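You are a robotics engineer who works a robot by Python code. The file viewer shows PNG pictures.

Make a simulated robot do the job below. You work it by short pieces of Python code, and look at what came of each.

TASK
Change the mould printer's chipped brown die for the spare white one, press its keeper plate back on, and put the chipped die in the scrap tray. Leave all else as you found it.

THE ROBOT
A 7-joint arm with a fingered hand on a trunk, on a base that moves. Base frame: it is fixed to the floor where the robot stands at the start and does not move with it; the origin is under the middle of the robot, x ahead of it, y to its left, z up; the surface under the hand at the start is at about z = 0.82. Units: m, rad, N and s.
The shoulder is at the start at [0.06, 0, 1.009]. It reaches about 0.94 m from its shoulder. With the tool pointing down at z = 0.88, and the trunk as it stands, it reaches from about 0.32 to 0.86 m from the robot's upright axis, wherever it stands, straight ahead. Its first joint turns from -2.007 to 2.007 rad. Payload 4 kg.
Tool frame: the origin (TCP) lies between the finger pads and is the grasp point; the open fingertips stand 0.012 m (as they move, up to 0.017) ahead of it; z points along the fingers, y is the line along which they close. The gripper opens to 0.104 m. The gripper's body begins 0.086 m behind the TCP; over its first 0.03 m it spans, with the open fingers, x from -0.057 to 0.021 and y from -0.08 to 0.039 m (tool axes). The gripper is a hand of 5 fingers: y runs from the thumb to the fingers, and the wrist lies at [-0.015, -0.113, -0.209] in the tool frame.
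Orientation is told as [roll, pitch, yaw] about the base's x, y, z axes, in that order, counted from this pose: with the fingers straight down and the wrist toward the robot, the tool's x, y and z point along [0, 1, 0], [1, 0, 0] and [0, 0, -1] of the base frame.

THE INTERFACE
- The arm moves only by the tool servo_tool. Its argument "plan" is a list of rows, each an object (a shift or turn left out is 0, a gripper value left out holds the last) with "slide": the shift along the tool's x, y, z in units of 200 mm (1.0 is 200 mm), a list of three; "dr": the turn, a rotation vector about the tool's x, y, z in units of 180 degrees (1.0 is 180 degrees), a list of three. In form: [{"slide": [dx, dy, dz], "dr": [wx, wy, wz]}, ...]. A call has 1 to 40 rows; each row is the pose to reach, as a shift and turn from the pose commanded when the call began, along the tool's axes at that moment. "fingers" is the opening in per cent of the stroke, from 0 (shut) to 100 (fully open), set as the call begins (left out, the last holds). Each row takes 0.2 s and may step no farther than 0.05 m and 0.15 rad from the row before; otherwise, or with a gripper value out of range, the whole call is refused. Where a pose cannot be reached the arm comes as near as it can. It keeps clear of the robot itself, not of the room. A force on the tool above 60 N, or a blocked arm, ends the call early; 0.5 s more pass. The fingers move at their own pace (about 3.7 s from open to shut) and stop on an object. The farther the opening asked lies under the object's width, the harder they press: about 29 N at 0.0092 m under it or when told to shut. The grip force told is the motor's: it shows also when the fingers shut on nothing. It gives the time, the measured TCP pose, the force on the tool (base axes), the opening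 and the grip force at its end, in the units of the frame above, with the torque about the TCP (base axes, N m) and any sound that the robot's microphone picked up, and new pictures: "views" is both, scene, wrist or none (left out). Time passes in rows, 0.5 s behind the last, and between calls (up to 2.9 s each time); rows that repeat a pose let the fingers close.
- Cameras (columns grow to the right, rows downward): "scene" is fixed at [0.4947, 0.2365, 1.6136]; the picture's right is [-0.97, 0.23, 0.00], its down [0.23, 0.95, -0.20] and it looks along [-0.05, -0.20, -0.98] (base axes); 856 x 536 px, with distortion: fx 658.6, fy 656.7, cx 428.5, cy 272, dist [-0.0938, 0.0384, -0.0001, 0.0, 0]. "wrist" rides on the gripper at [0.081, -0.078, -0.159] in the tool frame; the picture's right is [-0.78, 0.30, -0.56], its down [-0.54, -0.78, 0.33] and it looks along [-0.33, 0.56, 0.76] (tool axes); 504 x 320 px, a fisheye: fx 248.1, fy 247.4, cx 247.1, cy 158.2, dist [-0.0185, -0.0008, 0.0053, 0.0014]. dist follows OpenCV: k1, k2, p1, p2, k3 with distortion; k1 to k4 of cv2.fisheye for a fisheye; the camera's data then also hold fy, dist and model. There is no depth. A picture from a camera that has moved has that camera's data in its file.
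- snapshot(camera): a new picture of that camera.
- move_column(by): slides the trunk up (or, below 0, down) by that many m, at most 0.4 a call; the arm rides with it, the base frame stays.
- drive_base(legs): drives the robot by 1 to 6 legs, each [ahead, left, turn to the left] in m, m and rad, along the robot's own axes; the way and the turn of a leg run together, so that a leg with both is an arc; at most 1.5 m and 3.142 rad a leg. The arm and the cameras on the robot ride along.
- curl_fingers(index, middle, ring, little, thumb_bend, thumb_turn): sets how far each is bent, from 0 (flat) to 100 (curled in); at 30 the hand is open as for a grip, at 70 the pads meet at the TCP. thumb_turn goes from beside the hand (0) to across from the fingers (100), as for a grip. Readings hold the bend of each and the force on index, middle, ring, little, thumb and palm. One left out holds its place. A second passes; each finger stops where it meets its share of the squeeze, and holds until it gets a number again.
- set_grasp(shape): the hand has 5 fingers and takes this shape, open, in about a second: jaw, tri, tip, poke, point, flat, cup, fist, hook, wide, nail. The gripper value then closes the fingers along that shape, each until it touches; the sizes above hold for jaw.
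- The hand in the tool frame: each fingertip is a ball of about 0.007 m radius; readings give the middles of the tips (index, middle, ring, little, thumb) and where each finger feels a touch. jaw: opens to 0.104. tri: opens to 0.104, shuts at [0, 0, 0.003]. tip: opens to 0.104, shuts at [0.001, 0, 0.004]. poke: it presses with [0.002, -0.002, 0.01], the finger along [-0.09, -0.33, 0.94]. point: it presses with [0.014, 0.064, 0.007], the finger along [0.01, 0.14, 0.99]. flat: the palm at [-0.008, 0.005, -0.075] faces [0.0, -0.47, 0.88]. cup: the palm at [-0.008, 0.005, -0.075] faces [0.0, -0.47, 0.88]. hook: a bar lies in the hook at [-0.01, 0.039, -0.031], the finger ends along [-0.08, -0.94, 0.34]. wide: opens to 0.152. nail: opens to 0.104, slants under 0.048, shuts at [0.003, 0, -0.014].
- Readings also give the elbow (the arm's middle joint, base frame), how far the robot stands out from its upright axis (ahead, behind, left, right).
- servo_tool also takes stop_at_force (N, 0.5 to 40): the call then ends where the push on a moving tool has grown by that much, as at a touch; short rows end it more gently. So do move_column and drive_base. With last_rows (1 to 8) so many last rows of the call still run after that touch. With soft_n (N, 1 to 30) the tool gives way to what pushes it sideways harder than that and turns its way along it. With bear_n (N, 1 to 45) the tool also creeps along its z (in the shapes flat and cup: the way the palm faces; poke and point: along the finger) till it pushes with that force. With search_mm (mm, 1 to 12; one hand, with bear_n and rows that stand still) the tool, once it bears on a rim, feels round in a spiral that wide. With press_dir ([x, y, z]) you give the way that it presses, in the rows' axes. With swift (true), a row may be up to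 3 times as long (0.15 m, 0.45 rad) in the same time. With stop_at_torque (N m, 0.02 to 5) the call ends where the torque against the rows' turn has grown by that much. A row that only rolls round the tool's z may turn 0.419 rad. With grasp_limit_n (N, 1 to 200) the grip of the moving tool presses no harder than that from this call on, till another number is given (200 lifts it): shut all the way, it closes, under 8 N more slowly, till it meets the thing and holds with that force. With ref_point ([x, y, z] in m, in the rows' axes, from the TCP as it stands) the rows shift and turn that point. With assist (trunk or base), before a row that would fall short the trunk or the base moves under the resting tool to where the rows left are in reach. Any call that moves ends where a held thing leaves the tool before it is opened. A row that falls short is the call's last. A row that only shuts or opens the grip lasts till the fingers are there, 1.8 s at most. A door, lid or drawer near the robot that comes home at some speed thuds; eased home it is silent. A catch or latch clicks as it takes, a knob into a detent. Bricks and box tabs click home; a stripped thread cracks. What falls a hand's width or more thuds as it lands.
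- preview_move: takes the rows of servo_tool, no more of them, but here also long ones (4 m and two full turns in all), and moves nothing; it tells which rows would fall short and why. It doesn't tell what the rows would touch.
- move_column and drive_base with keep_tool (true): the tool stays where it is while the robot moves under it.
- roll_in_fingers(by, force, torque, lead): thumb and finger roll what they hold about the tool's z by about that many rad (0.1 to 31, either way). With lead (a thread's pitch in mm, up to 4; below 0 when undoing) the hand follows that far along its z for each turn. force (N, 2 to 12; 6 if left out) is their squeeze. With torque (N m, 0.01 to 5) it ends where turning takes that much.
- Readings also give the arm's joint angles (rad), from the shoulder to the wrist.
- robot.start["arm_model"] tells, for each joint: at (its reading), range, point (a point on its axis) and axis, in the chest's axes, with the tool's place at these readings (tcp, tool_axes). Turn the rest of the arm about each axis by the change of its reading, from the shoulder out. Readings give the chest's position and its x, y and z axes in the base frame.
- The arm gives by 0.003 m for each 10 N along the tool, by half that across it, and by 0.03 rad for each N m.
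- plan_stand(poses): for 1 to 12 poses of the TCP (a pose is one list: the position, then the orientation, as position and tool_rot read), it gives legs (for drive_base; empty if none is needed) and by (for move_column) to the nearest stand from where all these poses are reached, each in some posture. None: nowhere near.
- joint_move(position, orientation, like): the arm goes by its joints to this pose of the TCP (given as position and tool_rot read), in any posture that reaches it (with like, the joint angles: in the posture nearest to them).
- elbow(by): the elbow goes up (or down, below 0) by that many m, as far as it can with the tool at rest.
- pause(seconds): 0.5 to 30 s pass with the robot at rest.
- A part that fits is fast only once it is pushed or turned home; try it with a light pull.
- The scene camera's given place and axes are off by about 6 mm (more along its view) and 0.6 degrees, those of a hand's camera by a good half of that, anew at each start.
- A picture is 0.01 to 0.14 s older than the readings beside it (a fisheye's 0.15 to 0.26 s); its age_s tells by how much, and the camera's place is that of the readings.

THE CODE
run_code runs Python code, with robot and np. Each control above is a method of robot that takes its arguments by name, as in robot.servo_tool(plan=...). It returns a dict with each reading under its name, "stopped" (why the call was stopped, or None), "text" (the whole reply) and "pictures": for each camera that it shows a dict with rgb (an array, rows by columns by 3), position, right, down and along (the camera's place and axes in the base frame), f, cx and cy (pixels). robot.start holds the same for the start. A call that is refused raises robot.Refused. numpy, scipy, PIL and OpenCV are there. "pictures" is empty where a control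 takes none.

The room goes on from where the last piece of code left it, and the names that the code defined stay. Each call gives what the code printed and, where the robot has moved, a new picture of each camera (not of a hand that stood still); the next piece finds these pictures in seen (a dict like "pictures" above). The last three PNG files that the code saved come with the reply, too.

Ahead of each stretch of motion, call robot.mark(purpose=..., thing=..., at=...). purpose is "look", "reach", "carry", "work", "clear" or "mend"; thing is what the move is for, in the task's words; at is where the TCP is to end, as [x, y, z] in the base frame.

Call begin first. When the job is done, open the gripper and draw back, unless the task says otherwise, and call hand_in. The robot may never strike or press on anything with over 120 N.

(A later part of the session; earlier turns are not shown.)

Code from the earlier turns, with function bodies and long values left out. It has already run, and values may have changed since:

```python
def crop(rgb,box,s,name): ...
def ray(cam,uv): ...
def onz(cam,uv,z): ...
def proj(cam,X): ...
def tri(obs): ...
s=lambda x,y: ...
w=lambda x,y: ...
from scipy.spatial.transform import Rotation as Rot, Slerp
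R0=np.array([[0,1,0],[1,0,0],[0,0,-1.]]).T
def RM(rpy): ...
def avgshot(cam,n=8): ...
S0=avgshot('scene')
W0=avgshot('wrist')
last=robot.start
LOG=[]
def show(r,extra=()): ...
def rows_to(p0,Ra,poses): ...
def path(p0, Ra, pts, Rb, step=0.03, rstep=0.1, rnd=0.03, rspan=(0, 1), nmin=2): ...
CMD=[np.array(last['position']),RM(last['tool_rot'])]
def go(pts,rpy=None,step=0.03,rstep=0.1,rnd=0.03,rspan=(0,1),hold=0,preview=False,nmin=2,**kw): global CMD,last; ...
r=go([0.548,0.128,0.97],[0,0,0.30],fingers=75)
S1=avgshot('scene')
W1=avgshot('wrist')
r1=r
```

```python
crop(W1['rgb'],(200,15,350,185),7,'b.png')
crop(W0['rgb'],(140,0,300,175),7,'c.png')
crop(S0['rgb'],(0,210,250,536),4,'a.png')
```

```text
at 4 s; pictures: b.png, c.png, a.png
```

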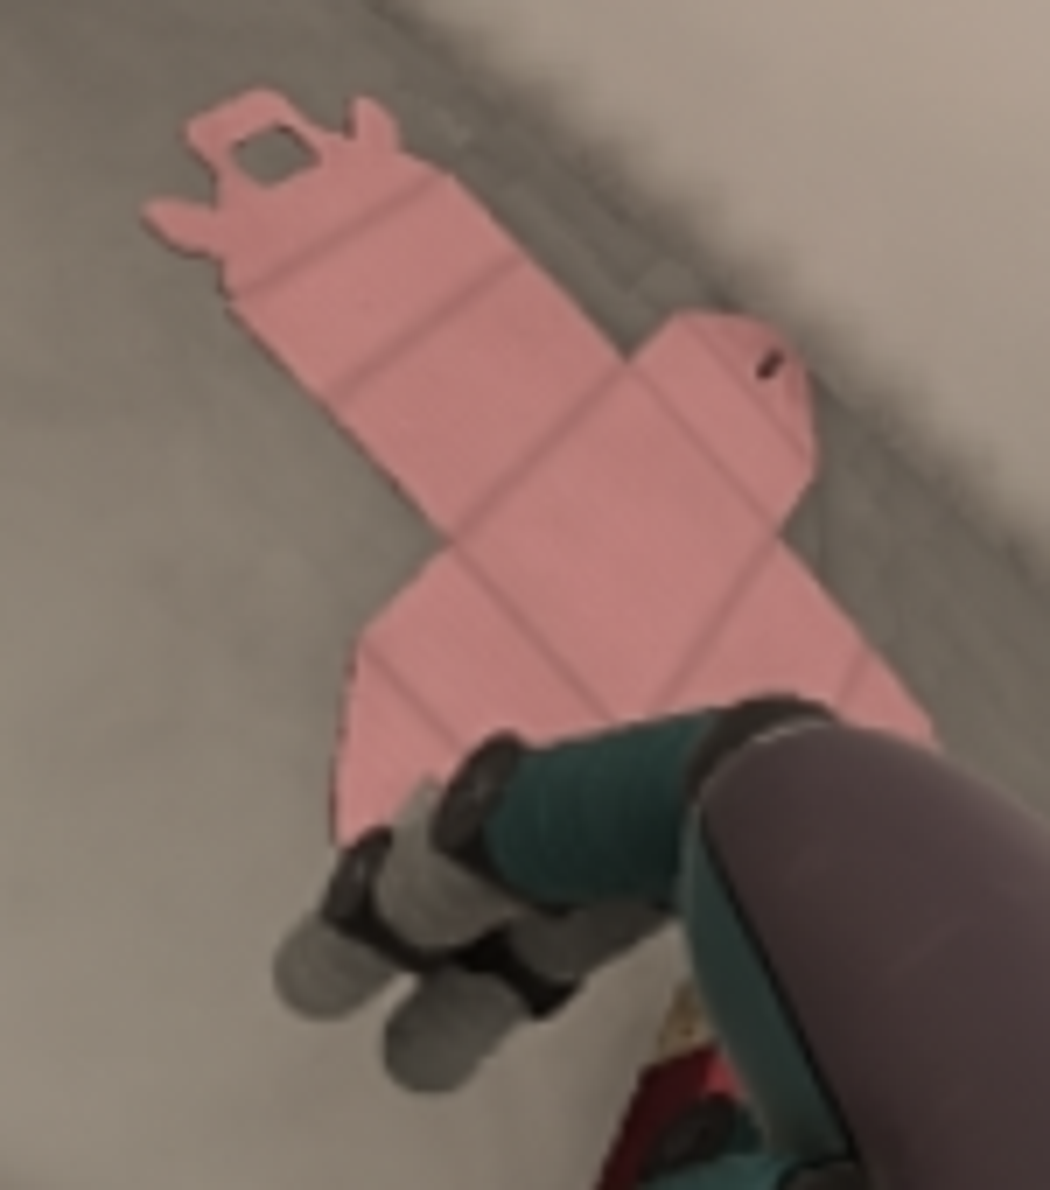

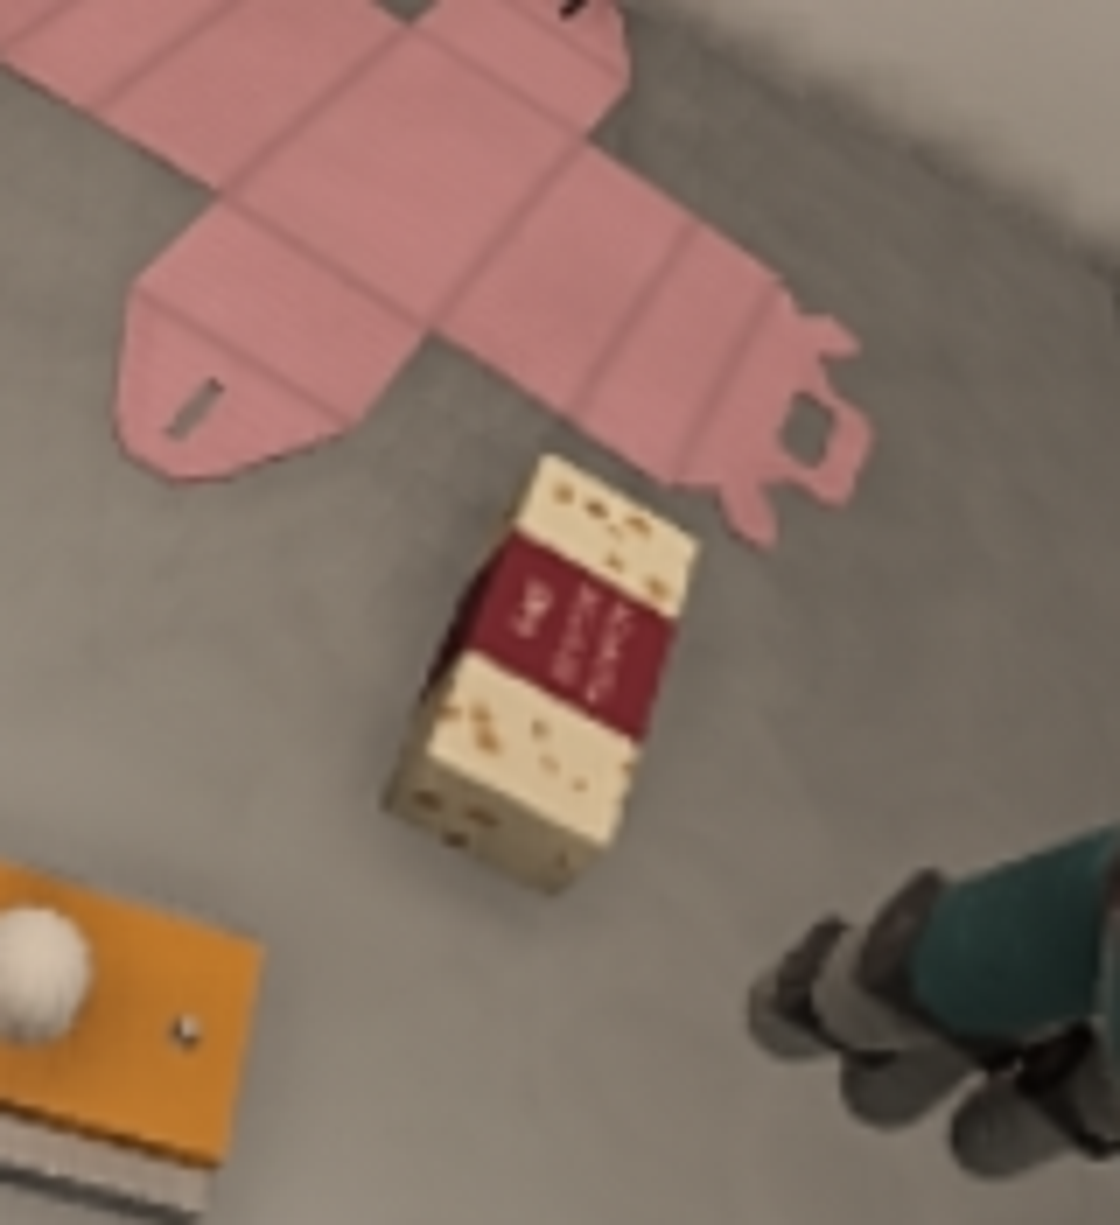

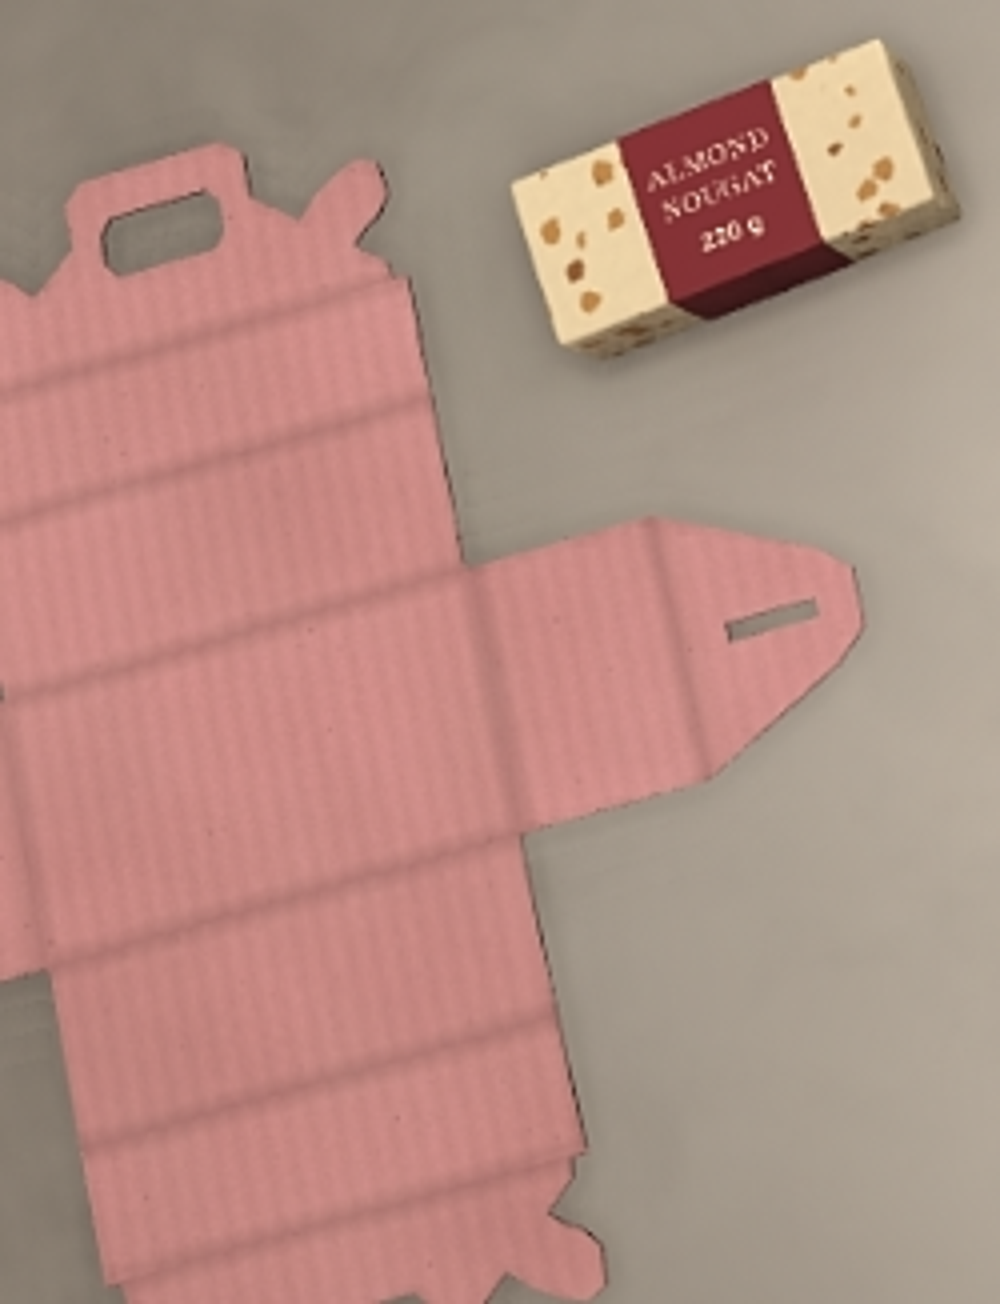

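```python
from scipy.optimize import least_squares
def cp(x0,y0,sc): return lambda x,y:(x0+x/sc-0.5,y0+y/sc-0.5)
sA=cp(270,210,4); sB=cp(0,210,4); w0A=cp(10,35,7); w0B=cp(140,0,7); w1A=cp(80,130,8); w1B=cp(200,15,7); w1C=cp(80,75,10)
CAM={'S':S0,'W0':W0,'W1':W1}
READ={'W0':robot.start,'W1':r1}
def adj(cam,e,e2=None):
    A=np.stack([cam['right'],cam['down'],cam['along']],1)
    U,_,Vt=np.linalg.svd(A);A=U@Vt
    c=dict(cam);p=cam['position']+A@e[:3];A=A@Rot.from_rotvec(e[3:6]).as_matrix()
    if e2 is not None:
        p=p+e2[:3];A=Rot.from_rotvec(e2[3:]).as_matrix()@A
    c['position']=p;c['right'],c['down'],c['along']=A.T;return c
PAR={'es':(np.zeros(6),np.array([.004,.004,.007,.007,.007,.007])),'ew':(np.zeros(6),np.array([.0022,.0022,.004,.004,.004,.004])),
 'c':(np.array([.548,.128,.30]),1),'zp':([.85],1),'L':([.115],1),'W':([.025],1),'th':([.006],1),'zb':([.84],1),'Wb':([.033],1),'zt':([.82],.01),'D':([.1],1),'zd':([.85],1),'sp':([.607,.285,.823],1),'zb0':([.82],1)}
def pf(q,u,v,z):
    a=q['c'][2];return np.array([q['c'][0]+u*np.cos(a)-v*np.sin(a),q['c'][1]+u*np.sin(a)+v*np.cos(a),z])
PT={}
for nm,su,sv in (('Rf',1,-1),('Rn',-1,-1),('Lf',1,1),('Ln',-1,1)):
    PT['p'+nm]=lambda q,su=su,sv=sv:pf(q,su*q['W'][0],sv*q['L'][0],q['zp'][0])
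    PT['pb'+nm]=lambda q,su=su,sv=sv:pf(q,su*q['W'][0],sv*q['L'][0],q['zp'][0]-q['th'][0])
    PT['b'+nm]=lambda q,su=su,sv=sv:pf(q,su*q['Wb'][0],sv*q['L'][0],q['zb'][0])
    PT['bb'+nm]=lambda q,su=su,sv=sv:pf(q,su*q['Wb'][0],sv*q['L'][0],q['zb0'][0])
PT['dL']=lambda q:pf(q,0,q['D'][0],q['zd'][0]);PT['dR']=lambda q:pf(q,0,-q['D'][0],q['zd'][0])
PT['sp']=lambda q:q['sp']
OBS=[('S','pRf',sA(96,177)),('S','pRn',sA(246,85)),('S','pLf',sA(505,880)),('S','pLn',sA(660,786)),
('S','bRf',sA(77,199)),('S','bRn',sA(276,81)),('S','bLf',sA(483,894)),('S','bLn',sA(688,768)),('S','dR',sA(191,166)),('S','dL',sA(560,790)),('S','sp',sA(300,1047)),
('W0','pRf',w0A(1174,703)),('W0','pRn',w0A(1134,912)),('W0','pLf',w0A(193,387)),('W0','pLn',w0A(91,596)),
('W0','pbRn',w0A(1128,925)),('W0','pbLn',w0A(96,613)),('W0','bRn',w0A(1112,965)),('W0','bLn',w0A(85,656)),('W0','bbRn',w0A(1098,985)),('W0','bbLn',w0A(97,686)),
('W0','dL',w0A(190,499)),('W0','dR',w0A(1099,783)),('W0','sp',w0A(312,190)),
('W1','pLf',w1A(258,88)),('W1','pLn',w1A(79,370)),('W1','bLn',w1A(52,440)),('W1','bLf',w1A(283,68)),('W1','dL',w1A(244,267)),('W1','sp',w1C(541,287)),('W1','pbLn',w1A(84,387)),('W1','bbLn',w1A(58,460))]
LM={'k1':{'S':sB(466,570),'W0':w0B(430,329)},'k2':{'S':sB(522,833),'W0':w0B(221,194),'W1':w1B(453,543)},
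'k3':{'S':sB(50,969),'W0':w0B(410,24),'W1':w1B(627,361)},'k4':{'S':sB(2,698),'W0':w0B(586,137),'W1':w1B(777,538)},
'k5':{'S':sB(772,620),'W0':w0B(195,410)},'k6':{'S':sB(162,234),'W0':w0B(808,429)},'k7':{'S':sB(585,1152),'W1':w1B(226,306)},'k8':{'S':sB(107,1284),'W1':w1B(452,173)},
'k9':{'S':sB(712,778),'W0':w0B(133,285),'W1':w1B(361,638)},
'n1':{'S':sB(511,186),'W0':w0B(700,542)},'n2':{'S':sB(560,344),'W0':w0B(546,453)},'n3':{'S':sB(879,38),'W0':w0B(609,845)},'n4':{'S':sB(934,197),'W0':w0B(425,752)}}
def addlm(k,o):
    X=tri([(CAM[c],u) for c,u in o.items()])[0]
    if k[0]=='k':
        PAR[k]=(X[:2],1);PT[k]=lambda q,k=k:np.r_[q[k],q['zt'][0]+0.0015]
    else:
        PAR[k]=(X,1);PT[k]=lambda q,k=k:q[k]
    for c,u in o.items(): OBS.append((c,k,u))
for k,o in LM.items(): addlm(k,o)
TIPS=[('W1',0,w1B(324,969)),('W1',1,w1B(435,1045)),('W0',0,w0B(797,1012)),('W0',1,w0B(890,1080)),('W0',2,w0B(998,1132))]
def tipw(r,i): return np.array(r['position'])+RM(r['tool_rot'])@np.array(r['fingertips'][i])
def solve(verbose=True,usetips=True):
    for c in CAM:
        if c[0]=='W' and 'e'+c not in PAR: PAR['e'+c]=(np.zeros(6),np.array([.0005]*3+[.002]*3))
    keys=list(PAR);x0=np.concatenate([np.array(PAR[k][0],float) for k in keys])
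    sg=np.concatenate([np.ones(len(PAR[k][0]))*PAR[k][1] for k in keys])
    def un(x):
        q={};i=0
        for k in keys: n=len(PAR[k][0]);q[k]=x[i:i+n];i+=n
        return q
    def cams(q): return {c:(adj(CAM[c],q['es']) if c[0]=='S' else adj(CAM[c],q['ew'],q['e'+c])) for c in CAM}
    def f(x):
        q=un(x);C=cams(q)
        R=[(proj(C[c],PT[k](q))-u)/0.35 for c,k,u in OBS]
        if usetips: R+=[(proj(adj(CAM[c],q['ew']),tipw(READ[c],i))-u)/0.8 for c,i,u in TIPS]
        return np.r_[np.concatenate(R),(x-x0)/sg]
    so=least_squares(f,x0,x_scale=np.minimum(sg,0.01),loss='soft_l1',f_scale=2)
    q=un(so.x);sd=un(np.sqrt(np.diag(np.linalg.inv(so.jac.T@so.jac))))
    if verbose:
        for k in keys:
            if k[0] not in 'kn': print(k,q[k],sd[k])
        R=so.fun[:2*len(OBS)].reshape(-1,2)*.35
        print('rms',np.sqrt((R**2).mean()),[(o[0],o[1],r.round(1)) for o,r in zip(OBS,R) if abs(r).max()>0.7])
        print([(proj(adj(CAM[c],q['ew']),tipw(READ[c],i))-u).round(1) for c,i,u in TIPS])
    return q,cams(q)
q,C=solve(usetips=False)
q,C=solve()
```

```text
es [-0.0028  0.0016  0.0113 -0.0111 -0.0065 -0.0087] [0.0033 0.0034 0.0047 0.0048 0.0047 0.0038]
ew [ 0.0023  0.0023 -0.002  -0.0022  0.0009 -0.0038] [0.0023 0.0022 0.0034 0.0033 0.0027 0.0035]
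c [0.5566 0.1373 0.3224] [0.0036 0.0025 0.0039]
zp [0.8486] [0.0048]
L [0.1186] [0.0011]
W [0.0256] [0.0003]
th [0.0073] [0.0009]
zb [0.8384] [0.0048]
Wb [0.0343] [0.0004]
zt [0.8218] [0.005]
D [0.1053] [0.001]
zd [0.851] [0.0048]
sp [0.613  0.2923 0.822 ] [0.004  0.0029 0.0051]
zb0 [0.8248] [0.005]
eW0 [-0.0005  0.      0.0002 -0.0003  0.0011  0.0003] [0.0005 0.0005 0.0005 0.0018 0.0017 0.0015]
eW1 [ 0.0005 -0.     -0.0002 -0.0003 -0.0006 -0.    ] [0.0005 0.0005 0.0005 0.0019 0.0017 0.0016]
rms 0.22544756677857436 []
[array([ 2.3, -1.7]), array([ 2. , -2.5]), array([ 0.5, -1. ]), array([ 0.3, -1.2]), array([ 1.5, -0.9])]
es [-0.0036  0.0017  0.0095 -0.0113 -0.0077 -0.009 ] [0.0033 0.0033 0.0037 0.0044 0.0046 0.0034]
ew [ 0.0035  0.0012 -0.0016 -0.0016  0.0011 -0.0041] [0.0007 0.0007 0.003  0.003  0.0026 0.0034]
c [0.5587 0.1372 0.3229] [0.0027 0.0011 0.0036]
zp [0.8485] [0.0043]
L [0.119] [0.001]
W [0.0257] [0.0003]
th [0.0073] [0.0009]
zb [0.8383] [0.0044]
Wb [0.0344] [0.0004]
zt [0.8217] [0.0045]
D [0.1056] [0.0009]
zd [0.8509] [0.0043]
sp [0.6151 0.2926 0.822 ] [0.0032 0.0017 0.0046]
zb0 [0.8247] [0.0045]
eW0 [-0.0005  0.      0.0002 -0.0002  0.0011  0.0003] [0.0005 0.0005 0.0005 0.0018 0.0016 0.0015]
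eW1 [ 0.0005 -0.0001 -0.0002 -0.0005 -0.0005 -0.    ] [0.0005 0.0005 0.0005 0.0019 0.0016 0.0016]
rms 0.22554766444638194 []
[array([ 0.9, -0.3]), array([ 0.7, -1. ]), array([-0.9,  0.4]), array([-1. ,  0.2]), array([0.3, 0.5])]
at 4 s; pictures: none, as the robot has not moved
```

```python
robot.mark(purpose='reach',thing='keeper plate',at=[0.5585,0.137,0.85])
r=go([0.558,0.1375,0.875],[0,0,0.325],fingers=60,step=0.02,hold=1);print(r['text'])
S2=avgshot('scene');W2=avgshot('wrist');r2=r
crop(W2['rgb'],(0,0,504,320),3,'b.png')
crop(W2['rgb'],(80,110,280,260),7,'c.png')
crop(S2['rgb'],(260,220,460,450),5,'a.png')
```

```text
time_s: 6.1
position: [0.5567, 0.1379, 0.878]
tool_rot: [0.005, 0.005, 0.322]
contact_force: [0.4, 0.5, 0.2]
ft_torque: [0.0, 0.03, 0.0]
finger_gap: 0.0625
gripper_force: 0.1
shape: tri
bend: [46.0, 46.0, 95.0, 96.0, 46.0, 100.0]
finger forces: [0.1, 0.0, 0.0, 0.0, 0.0, 0.0]
fingertips: [[0.0076, 0.0378, 0.004], [-0.0091, 0.0384, 0.0035], [-0.0245, -0.0069, -0.0561], [-0.0369, -0.008, -0.0622], [-0.0006, -0.0397, 0.0032]]
joint angles: [0.084, 0.456, 0.365, 1.887, -0.415, 0.199, 0.257]
elbow: [0.2142, -0.0122, 1.3219]
joints allow a turn about the tool's z of: [3.316, -3.316]
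trunk travel left (down, up): [-0.589, 0.401]
robot x, y, heading: [0.0014, 0.0012, -0.001]
stands out: [0.629, 0.276, 0.276, 0.276]
chest position: [0.0014, 0.0016, 1.0098]
chest axes: [[1.0, 0.0, -0.0014], [0.0, 1.0, -0.0009], [0.0014, 0.0009, 1.0]]
at 6 s; pictures: scene, wrist, b.png, c.png, a.png
```

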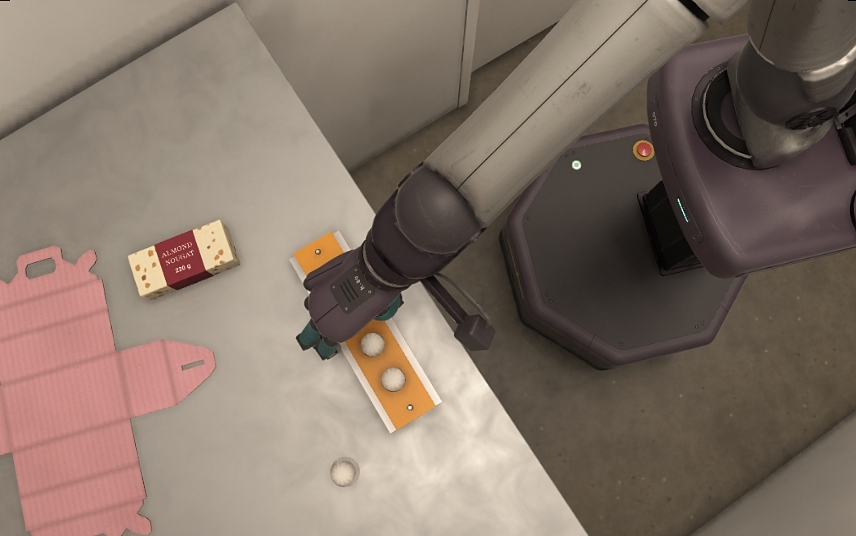

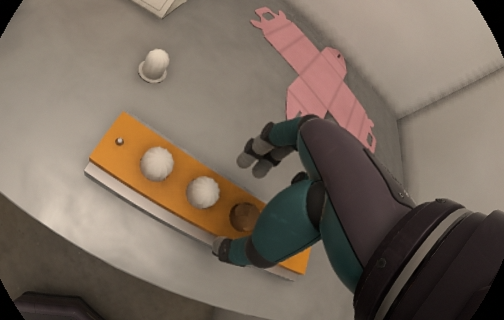

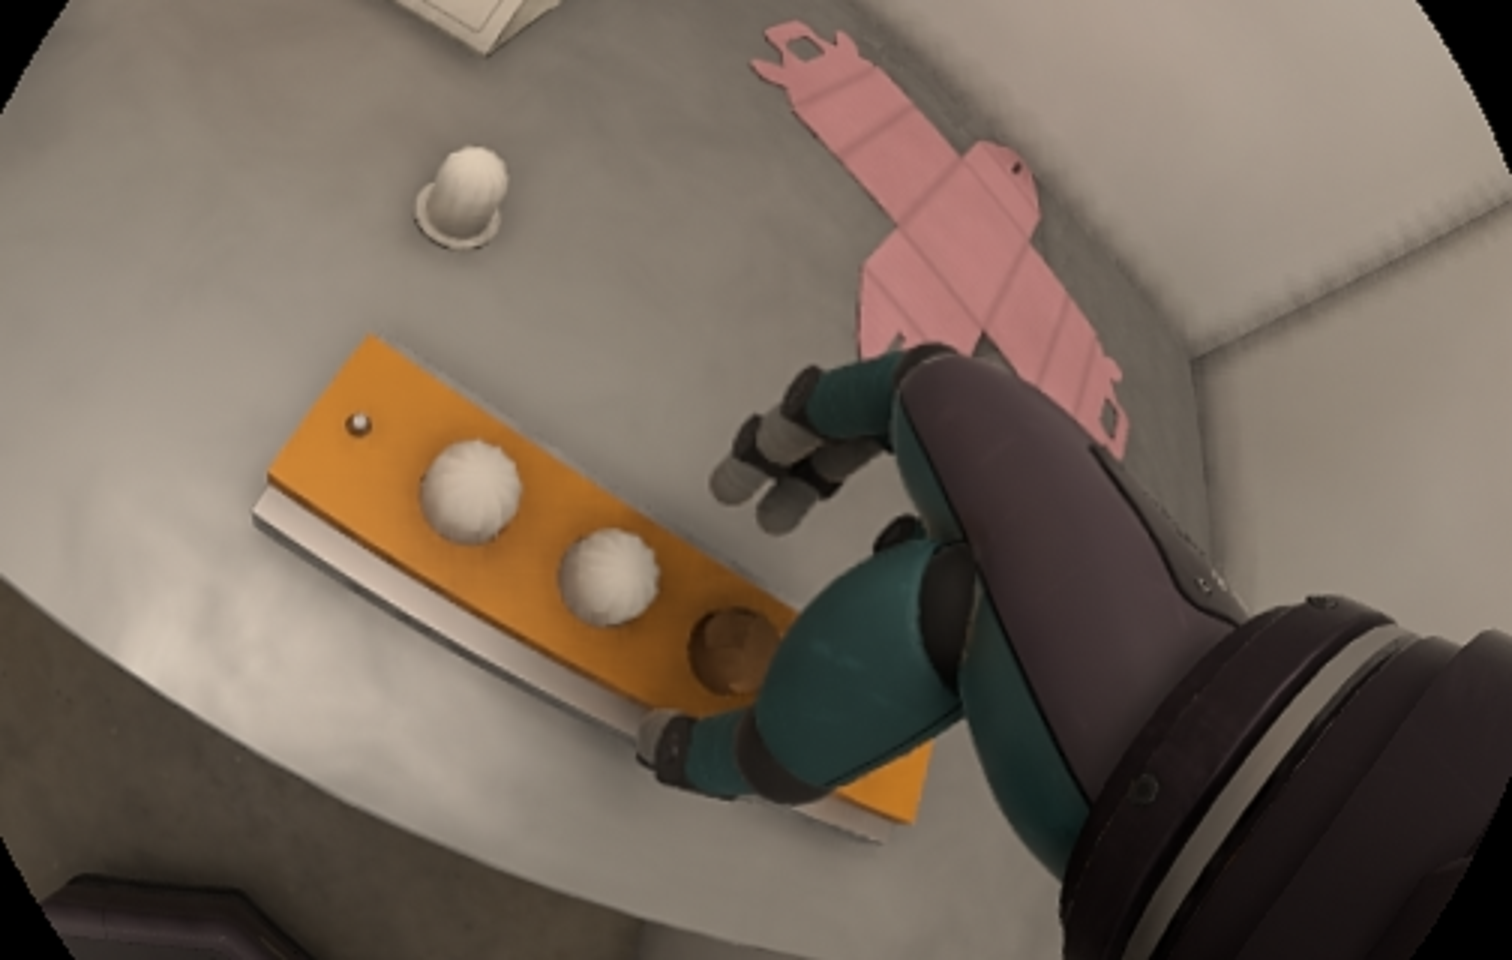

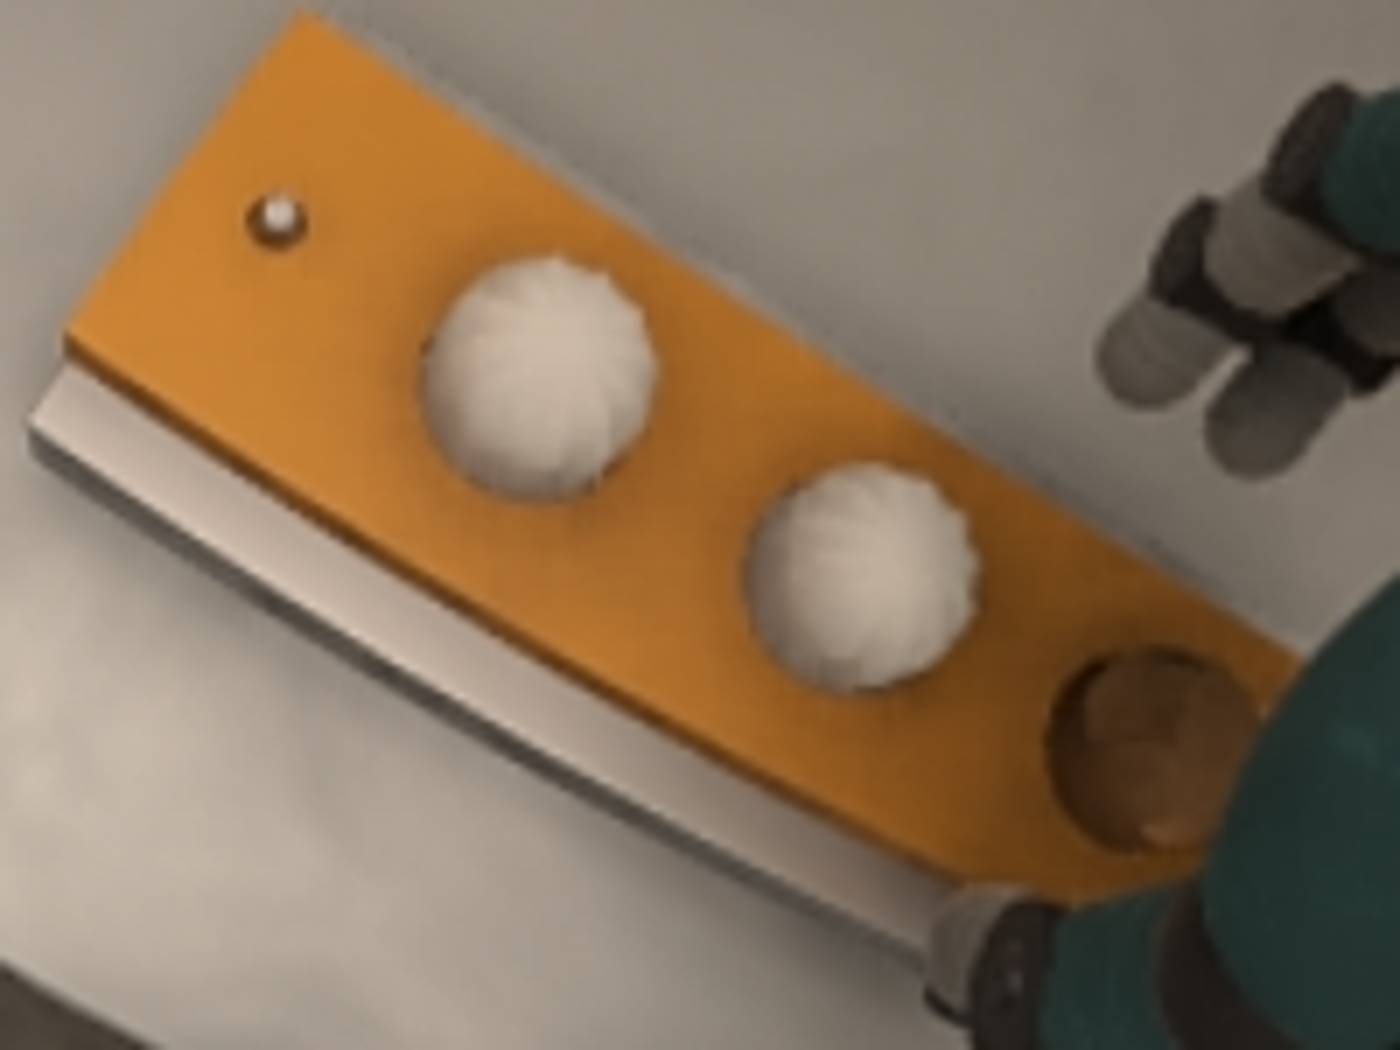

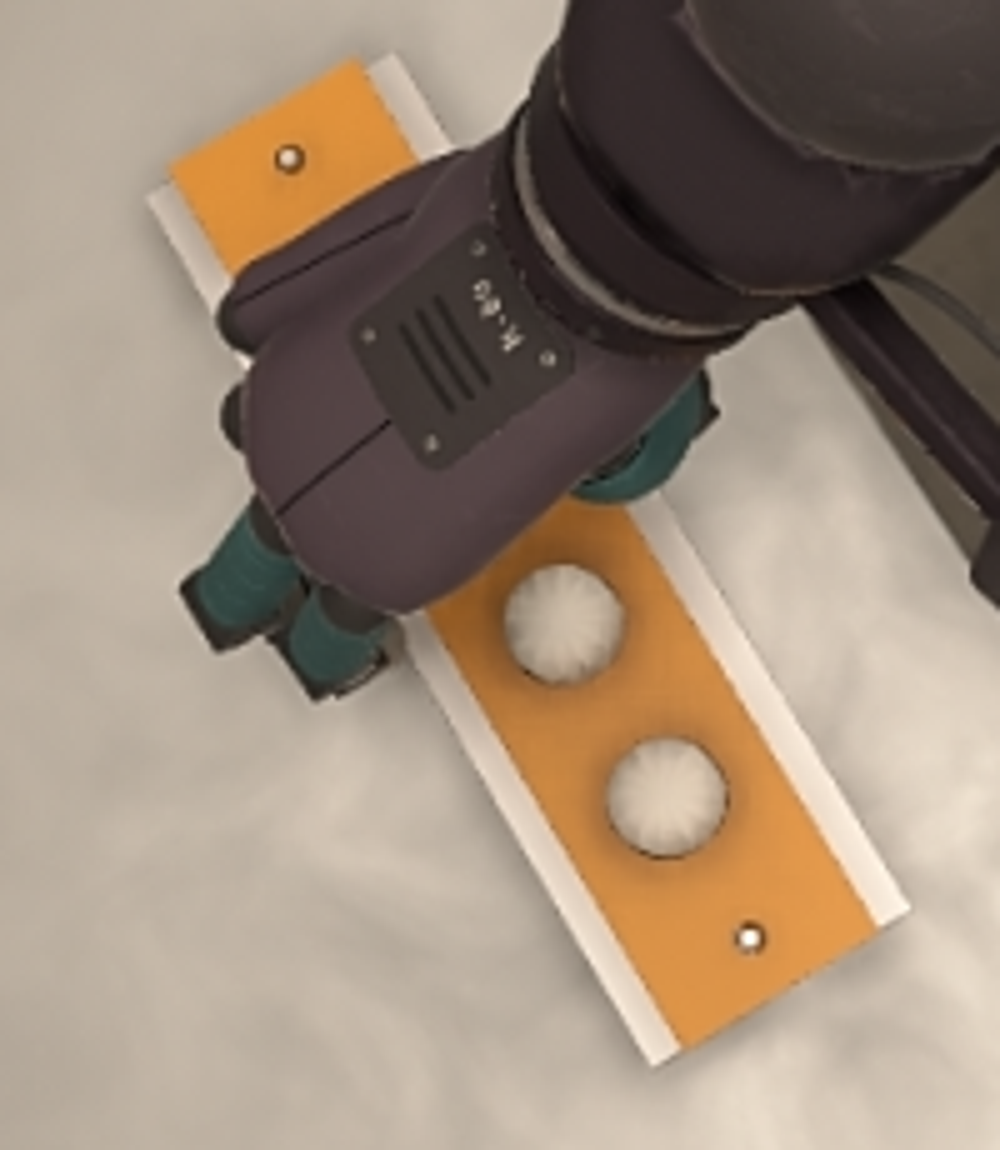

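```python
def camtool(cam,r):
    R=RM(r['tool_rot']);return R.T@(cam['position']-np.array(r['position'])),R.T@np.stack([cam['right'],cam['down'],cam['along']],1)
for c,rr in ((W0,robot.start),(W1,r1),(W2,r2),(seen['wrist'],r2)): print(camtool(c,rr)[0],camtool(c,rr)[1][:,2])
crop(W2['rgb'],(230,0,400,160),7,'b.png')
crop(W2['rgb'],(250,220,330,300),10,'c.png')
crop(W2['rgb'],(120,0,200,100),10,'a.png')
```

```text
[ 0.0817 -0.077  -0.1593] [-0.335   0.555   0.7614]
[ 0.0814 -0.0791 -0.1585] [-0.3314  0.5573  0.7613]
[ 0.0806 -0.0778 -0.1573] [-0.337   0.5554  0.7602]
[ 0.0806 -0.0778 -0.1573] [-0.337   0.5554  0.7602]
at 6 s; pictures: b.png, c.png, a.png
```

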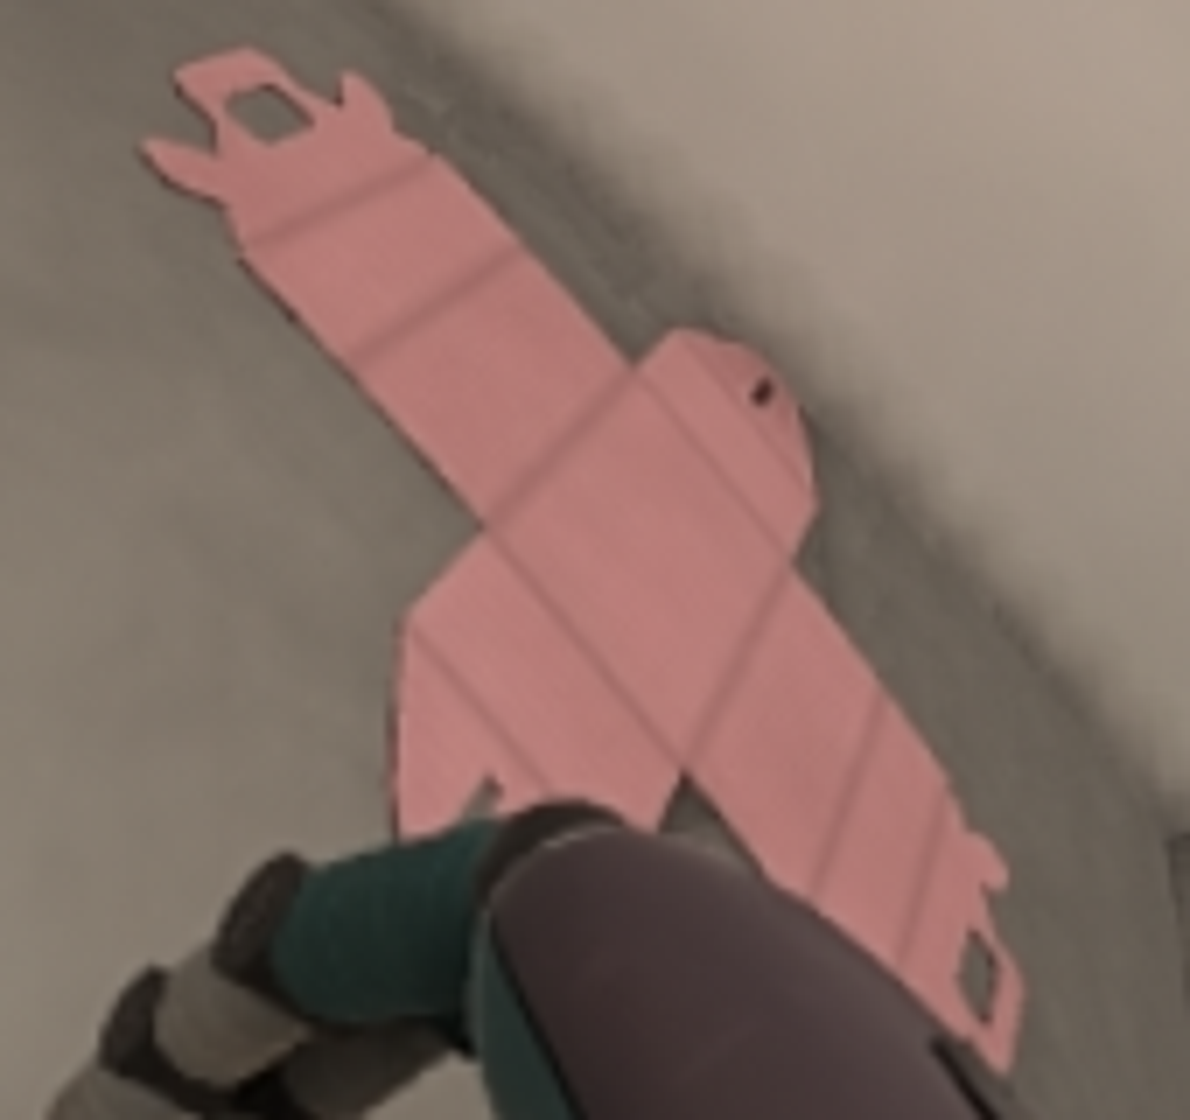

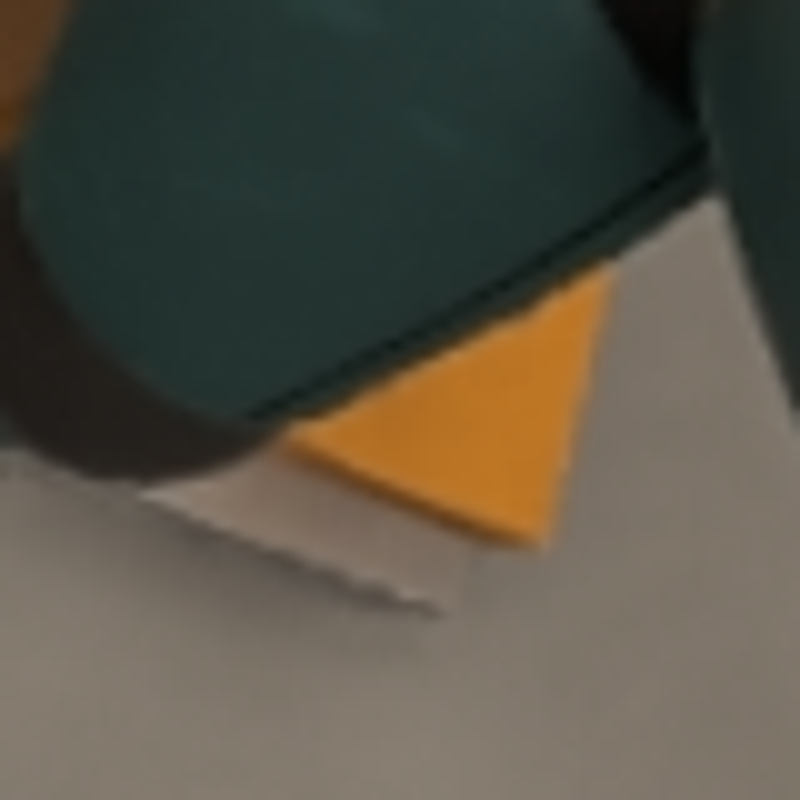

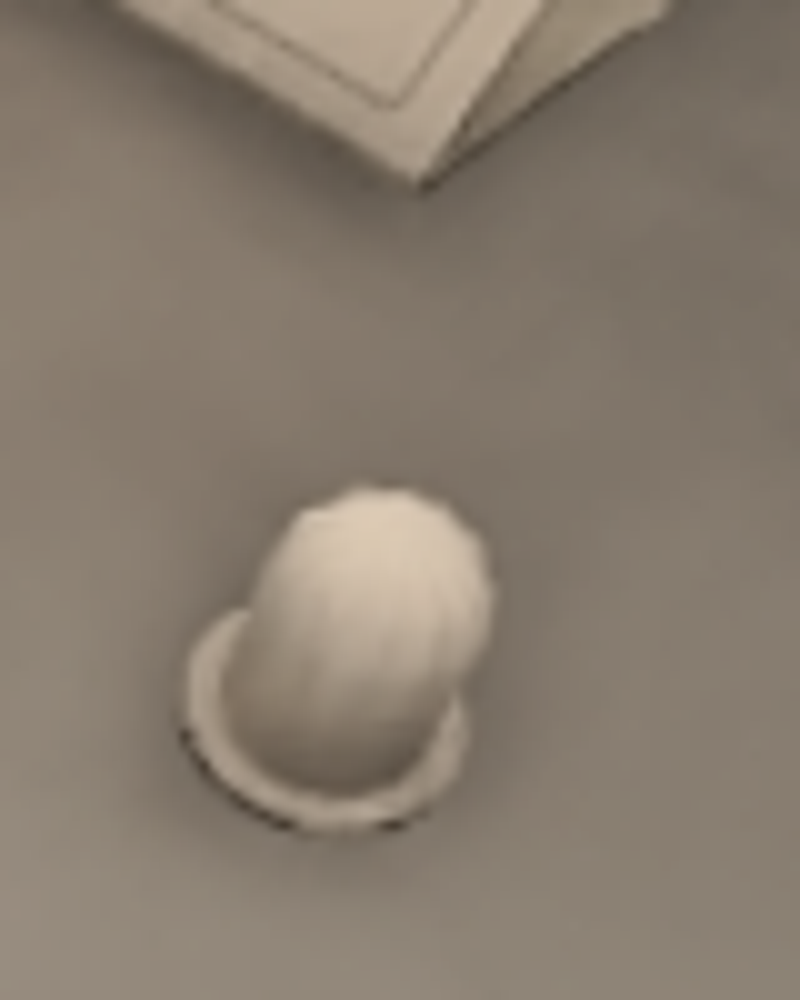

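```python
CAM['W2']=W2;READ['W2']=r2
a=cp(80,110,7);b=cp(230,0,7);c_=cp(250,220,10);d_=cp(120,0,10)
OBS+=[('W2','pLf',a(302,4)),('W2','pLn',a(64,328)),('W2','pbLn',a(67,356)),('W2','bLn',a(26,422)),('W2','bbLn',a(33,458)),('W2','dL',a(281,212)),
('W2','pRn',c_(550,546)),('W2','bRn',c_(452,611)),('W2','sp',d_(326,712)),
('W2','k1',b(685,768)),('W2','k2',b(487,530)),('W2','k3',b(635,366)),('W2','k4',b(792,563)),('W2','k6',b(979,975)),('W2','k7',b(240,257)),('W2','k8',b(441,156)),('W2','k9',b(407,612))]
def tipw(r,i):
    cam=[CAM[k] for k in READ if READ[k] is r][0]
    Rs=Rot.from_matrix([camtool(CAM[k],READ[k])[1] for k in READ]).mean().as_matrix()
    A=np.stack([cam['right'],cam['down'],cam['along']],1)
    return cam['position']+A@Rs.T@(np.array(r['fingertips'][i])-np.array([0.081,-0.078,-0.1588]))
TIPS+=[('W2',0,a(1146,358)),('W2',1,a(1254,430))]
q,C=solve()
```

```text
es [-0.0028  0.0023  0.0072 -0.0114 -0.0107 -0.0102] [0.0032 0.0033 0.0029 0.0043 0.0043 0.0033]
ew [ 0.0029  0.0005 -0.0005 -0.0023  0.0019 -0.0061] [0.0006 0.0007 0.0026 0.0027 0.0022 0.0031]
c [0.5608 0.1372 0.3252] [0.0021 0.0008 0.0035]
zp [0.8443] [0.0029]
L [0.1201] [0.0006]
W [0.0259] [0.0002]
th [0.0084] [0.0008]
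zb [0.8328] [0.0029]
Wb [0.0347] [0.0002]
zt [0.8163] [0.0031]
D [0.1065] [0.0006]
zd [0.8466] [0.0029]
sp [0.6176 0.2942 0.8169] [0.0024 0.0011 0.003 ]
zb0 [0.8188] [0.0031]
eW0 [-0.0006 -0.0001  0.0001 -0.0012  0.0007  0.0004] [0.0005 0.0005 0.0005 0.0017 0.0015 0.0014]
eW1 [ 0.0007 -0.     -0.0004 -0.0004  0.0003  0.0009] [0.0005 0.0004 0.0005 0.0016 0.0014 0.0014]
eW2 [-0.0001  0.0002  0.0003  0.0003 -0.0003 -0.0012] [0.0004 0.0004 0.0005 0.0016 0.0014 0.0014]
rms 0.25555237240114825 [('W2', 'k9', array([-0.2,  0.9]))]
[array([-0.2,  0.5]), array([-0.3, -0.2]), array([-0.5, -0.2]), array([-0.6, -0.3]), array([0.8, 0.1]), array([0.5, 0.4]), array([ 0.3, -0.5])]
at 6 s; pictures: none, as the robot has not moved
```

```python
YAW=0.326
U=np.array([np.cos(YAW),np.sin(YAW),0]);V=np.array([-np.sin(YAW),np.cos(YAW),0]);Z=np.array([0,0,1.])
robot.mark(purpose='reach',thing='keeper plate',at=[0.5615,0.1375,0.843])
r=go([[0.5615,0.1375,0.862],[0.5615,0.1375,0.839]],[0,0,YAW],fingers=56,step=0.005,stop_at_force=3);print(r['text'])
W3=avgshot('wrist');r3=r
crop(W3['rgb'],(80,90,330,290),6,'c.png')
```

```text
time_s: 8.8
position: [0.5589, 0.1373, 0.8493]
tool_rot: [0.003, 0.005, 0.322]
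contact_force: [0.1, -0.5, 0.7]
ft_torque: [-0.03, 0.0, -0.01]
finger_gap: 0.0576
gripper_force: 0.1
shape: tri
bend: [48.0, 48.0, 95.0, 96.0, 48.0, 100.0]
finger forces: [0.2, 0.1, 0.0, 0.0, 0.8, 0.0]
fingertips: [[0.0094, 0.0362, 0.0034], [-0.0088, 0.0366, 0.0046], [-0.0244, -0.0068, -0.0552], [-0.0369, -0.008, -0.0622], [0.0001, -0.0366, 0.0026]]
touch: [-, -, -, -, [-0.0001, -0.0373, 0.0098]]
joint angles: [0.012, 0.515, 0.278, 1.89, -0.44, 0.124, 0.286]
elbow: [0.2344, -0.004, 1.3112]
joints allow a turn about the tool's z of: [3.316, -3.316]
trunk travel left (down, up): [-0.589, 0.401]
robot x, y, heading: [0.0014, 0.0012, -0.001]
stands out: [0.631, 0.276, 0.276, 0.276]
chest position: [0.0014, 0.0015, 1.0097]
chest axes: [[1.0, 0.0, -0.0014], [0.0, 1.0, -0.0008], [0.0014, 0.0008, 1.0]]
stopped in row 10: the force on the tool changed by as much as was asked; the commanded pose now lies on the row's line, as far along as the tool got
at 9 s; pictures: scene, wrist, c.png
```

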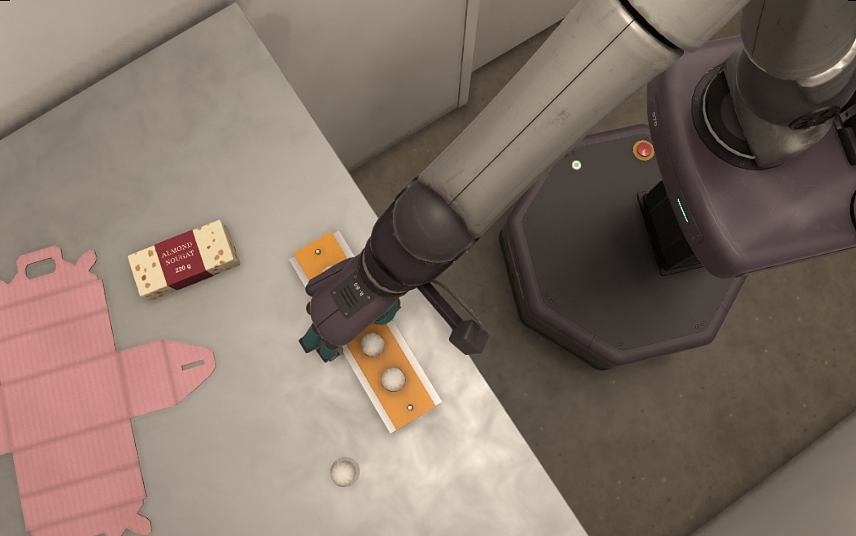

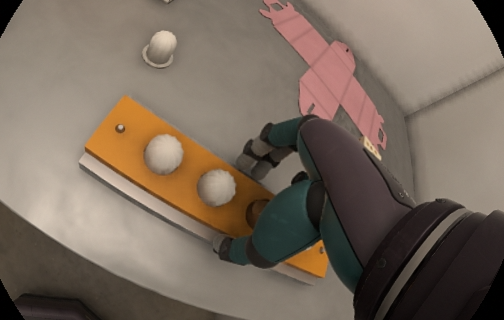

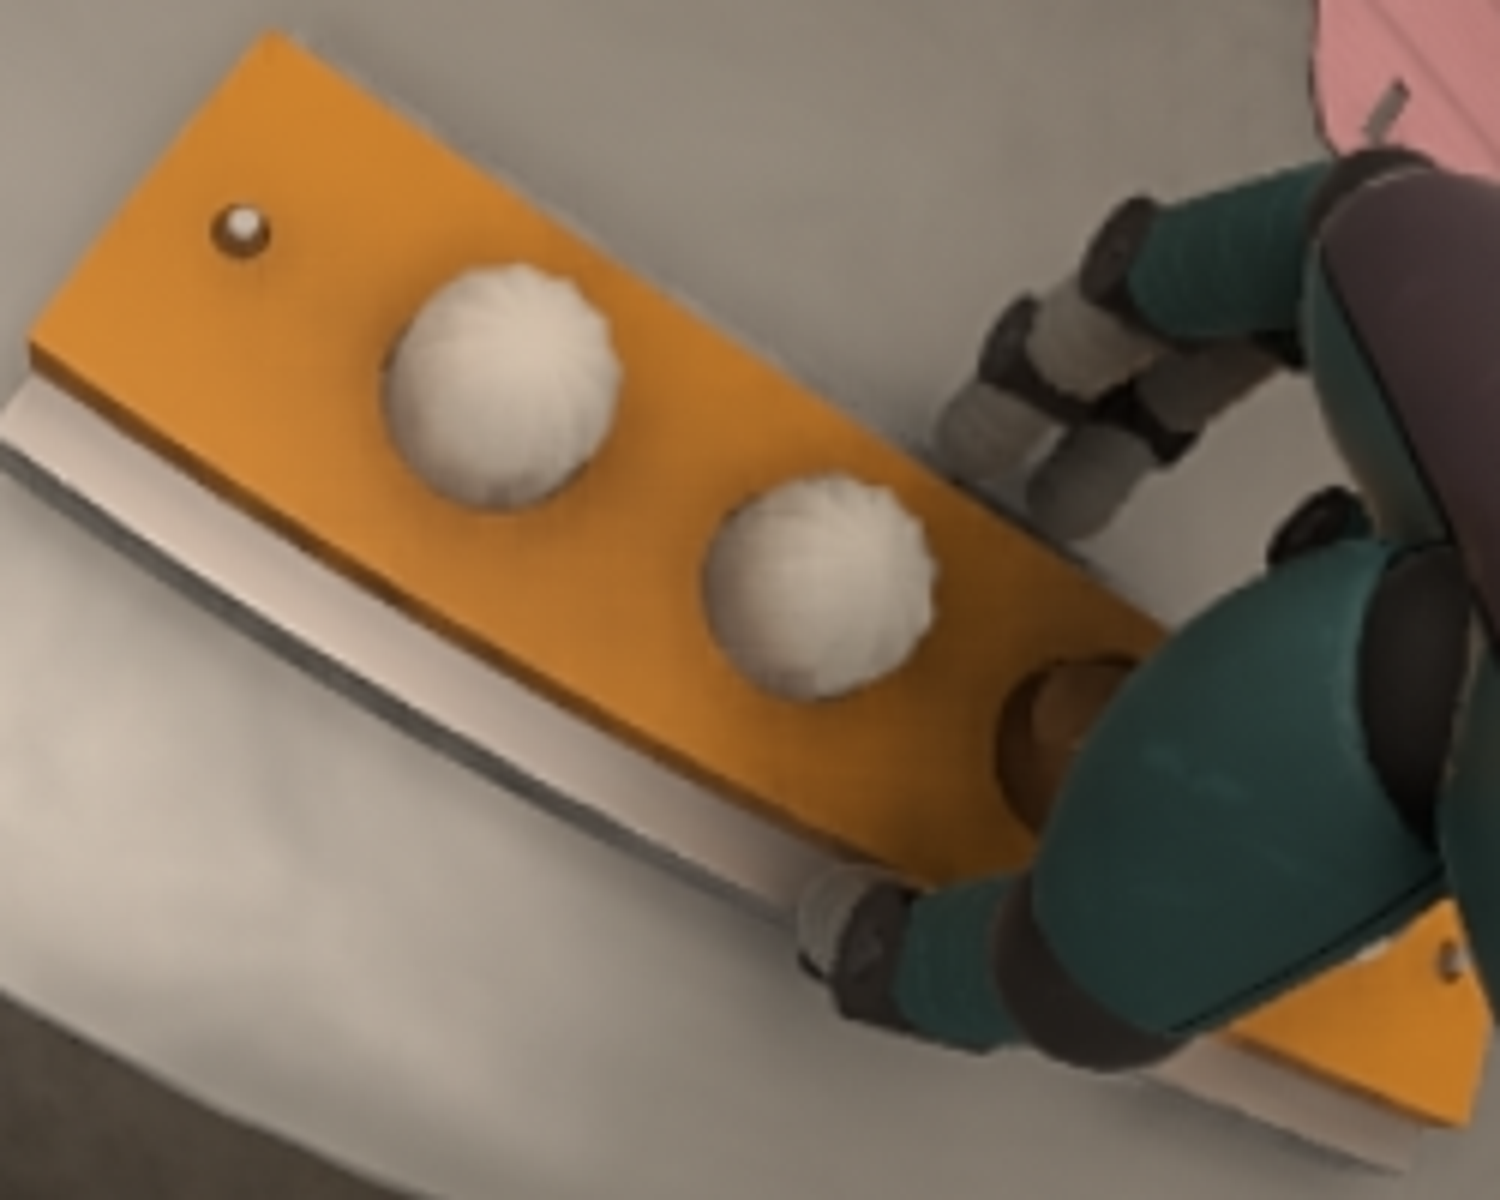

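```python
CAM['W3']=W3;READ['W3']=r3
a=cp(80,90,6)
OBS+=[('W3','pLf',a(270,27)),('W3','pLn',a(27,340)),('W3','pbLn',a(31,369)),('W3','dL',a(243,221)),('W3','pRn',a(1468,1128)),('W3','bRn',a(1405,1173)),('W3','k5',a(1387,112))]
TIPS+=[('W3',0,a(979,432)),('W3',1,a(1071,497))]
PAR['zb']=([0.839],0.0008)
q,C=solve()
def uvz(p,qq=None):
    qq=qq or q;a=qq['c'][2];d=np.array(p)[:2]-qq['c'][:2]
    return np.array([d@[np.cos(a),np.sin(a)],d@[-np.sin(a),np.cos(a)],p[2]])
for i in (0,1,4): print(uvz(tipw(r3,i)))
print(uvz(r3['position']),camtool(W3,r3)[0])
```

```text
es [-0.0007  0.003   0.0066 -0.0098 -0.0085 -0.0107] [0.0029 0.0033 0.0027 0.0042 0.0039 0.0034]
ew [ 0.0026 -0.0002 -0.0058 -0.0046  0.0021 -0.0079] [0.0005 0.0007 0.0014 0.0027 0.0021 0.0031]
c [0.5566 0.1383 0.3254] [0.0009 0.0006 0.0036]
zp [0.8498] [0.0009]
L [0.1193] [0.0004]
W [0.0257] [0.0002]
th [0.0088] [0.0006]
zb [0.8384] [0.0008]
Wb [0.0345] [0.0002]
zt [0.8214] [0.0013]
D [0.1058] [0.0004]
zd [0.8525] [0.001]
sp [0.613  0.2942 0.8222] [0.0012 0.001  0.0013]
zb0 [0.8244] [0.0012]
eW0 [-0.0006 -0.0002 -0.     -0.0016  0.0008  0.0003] [0.0005 0.0005 0.0005 0.0017 0.0014 0.0013]
eW1 [ 0.0009 -0.0001 -0.0005 -0.0006  0.0006  0.0009] [0.0005 0.0004 0.0005 0.0015 0.0014 0.0013]
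eW2 [-0.0002 -0.0001  0.0003  0.0005 -0.0004 -0.0015] [0.0004 0.0004 0.0004 0.0015 0.0013 0.0012]
eW3 [-0.      0.0004  0.0005 -0.0003 -0.0005  0.0002] [0.0004 0.0004 0.0005 0.0016 0.0017 0.0014]
rms 0.2574785606969504 [('W0', 'pbRn', array([-0.8,  0.1])), ('S', 'k9', array([-0.7,  0.2])), ('W2', 'k7', array([ 0.1, -0.8])), ('W2', 'k9', array([-0.2,  0.9]))]
[array([0.2, 0.7]), array([-0.3, -0.2]), array([-0.3,  0.3]), array([-0.7, -0.1]), array([0.3, 0.2]), array([1. , 0.5]), array([ 0.3, -0.7]), array([-0.3, -0.3]), array([-0.5, -0.3])]
[0.04   0.0064 0.843 ]
[ 0.0403 -0.0118  0.8417]
[-0.0329 -0.0025  0.8441]
[ 0.0018 -0.0017  0.8493] [ 0.0799 -0.0759 -0.1561]
at 9 s; pictures: none, as the robot has not moved
```

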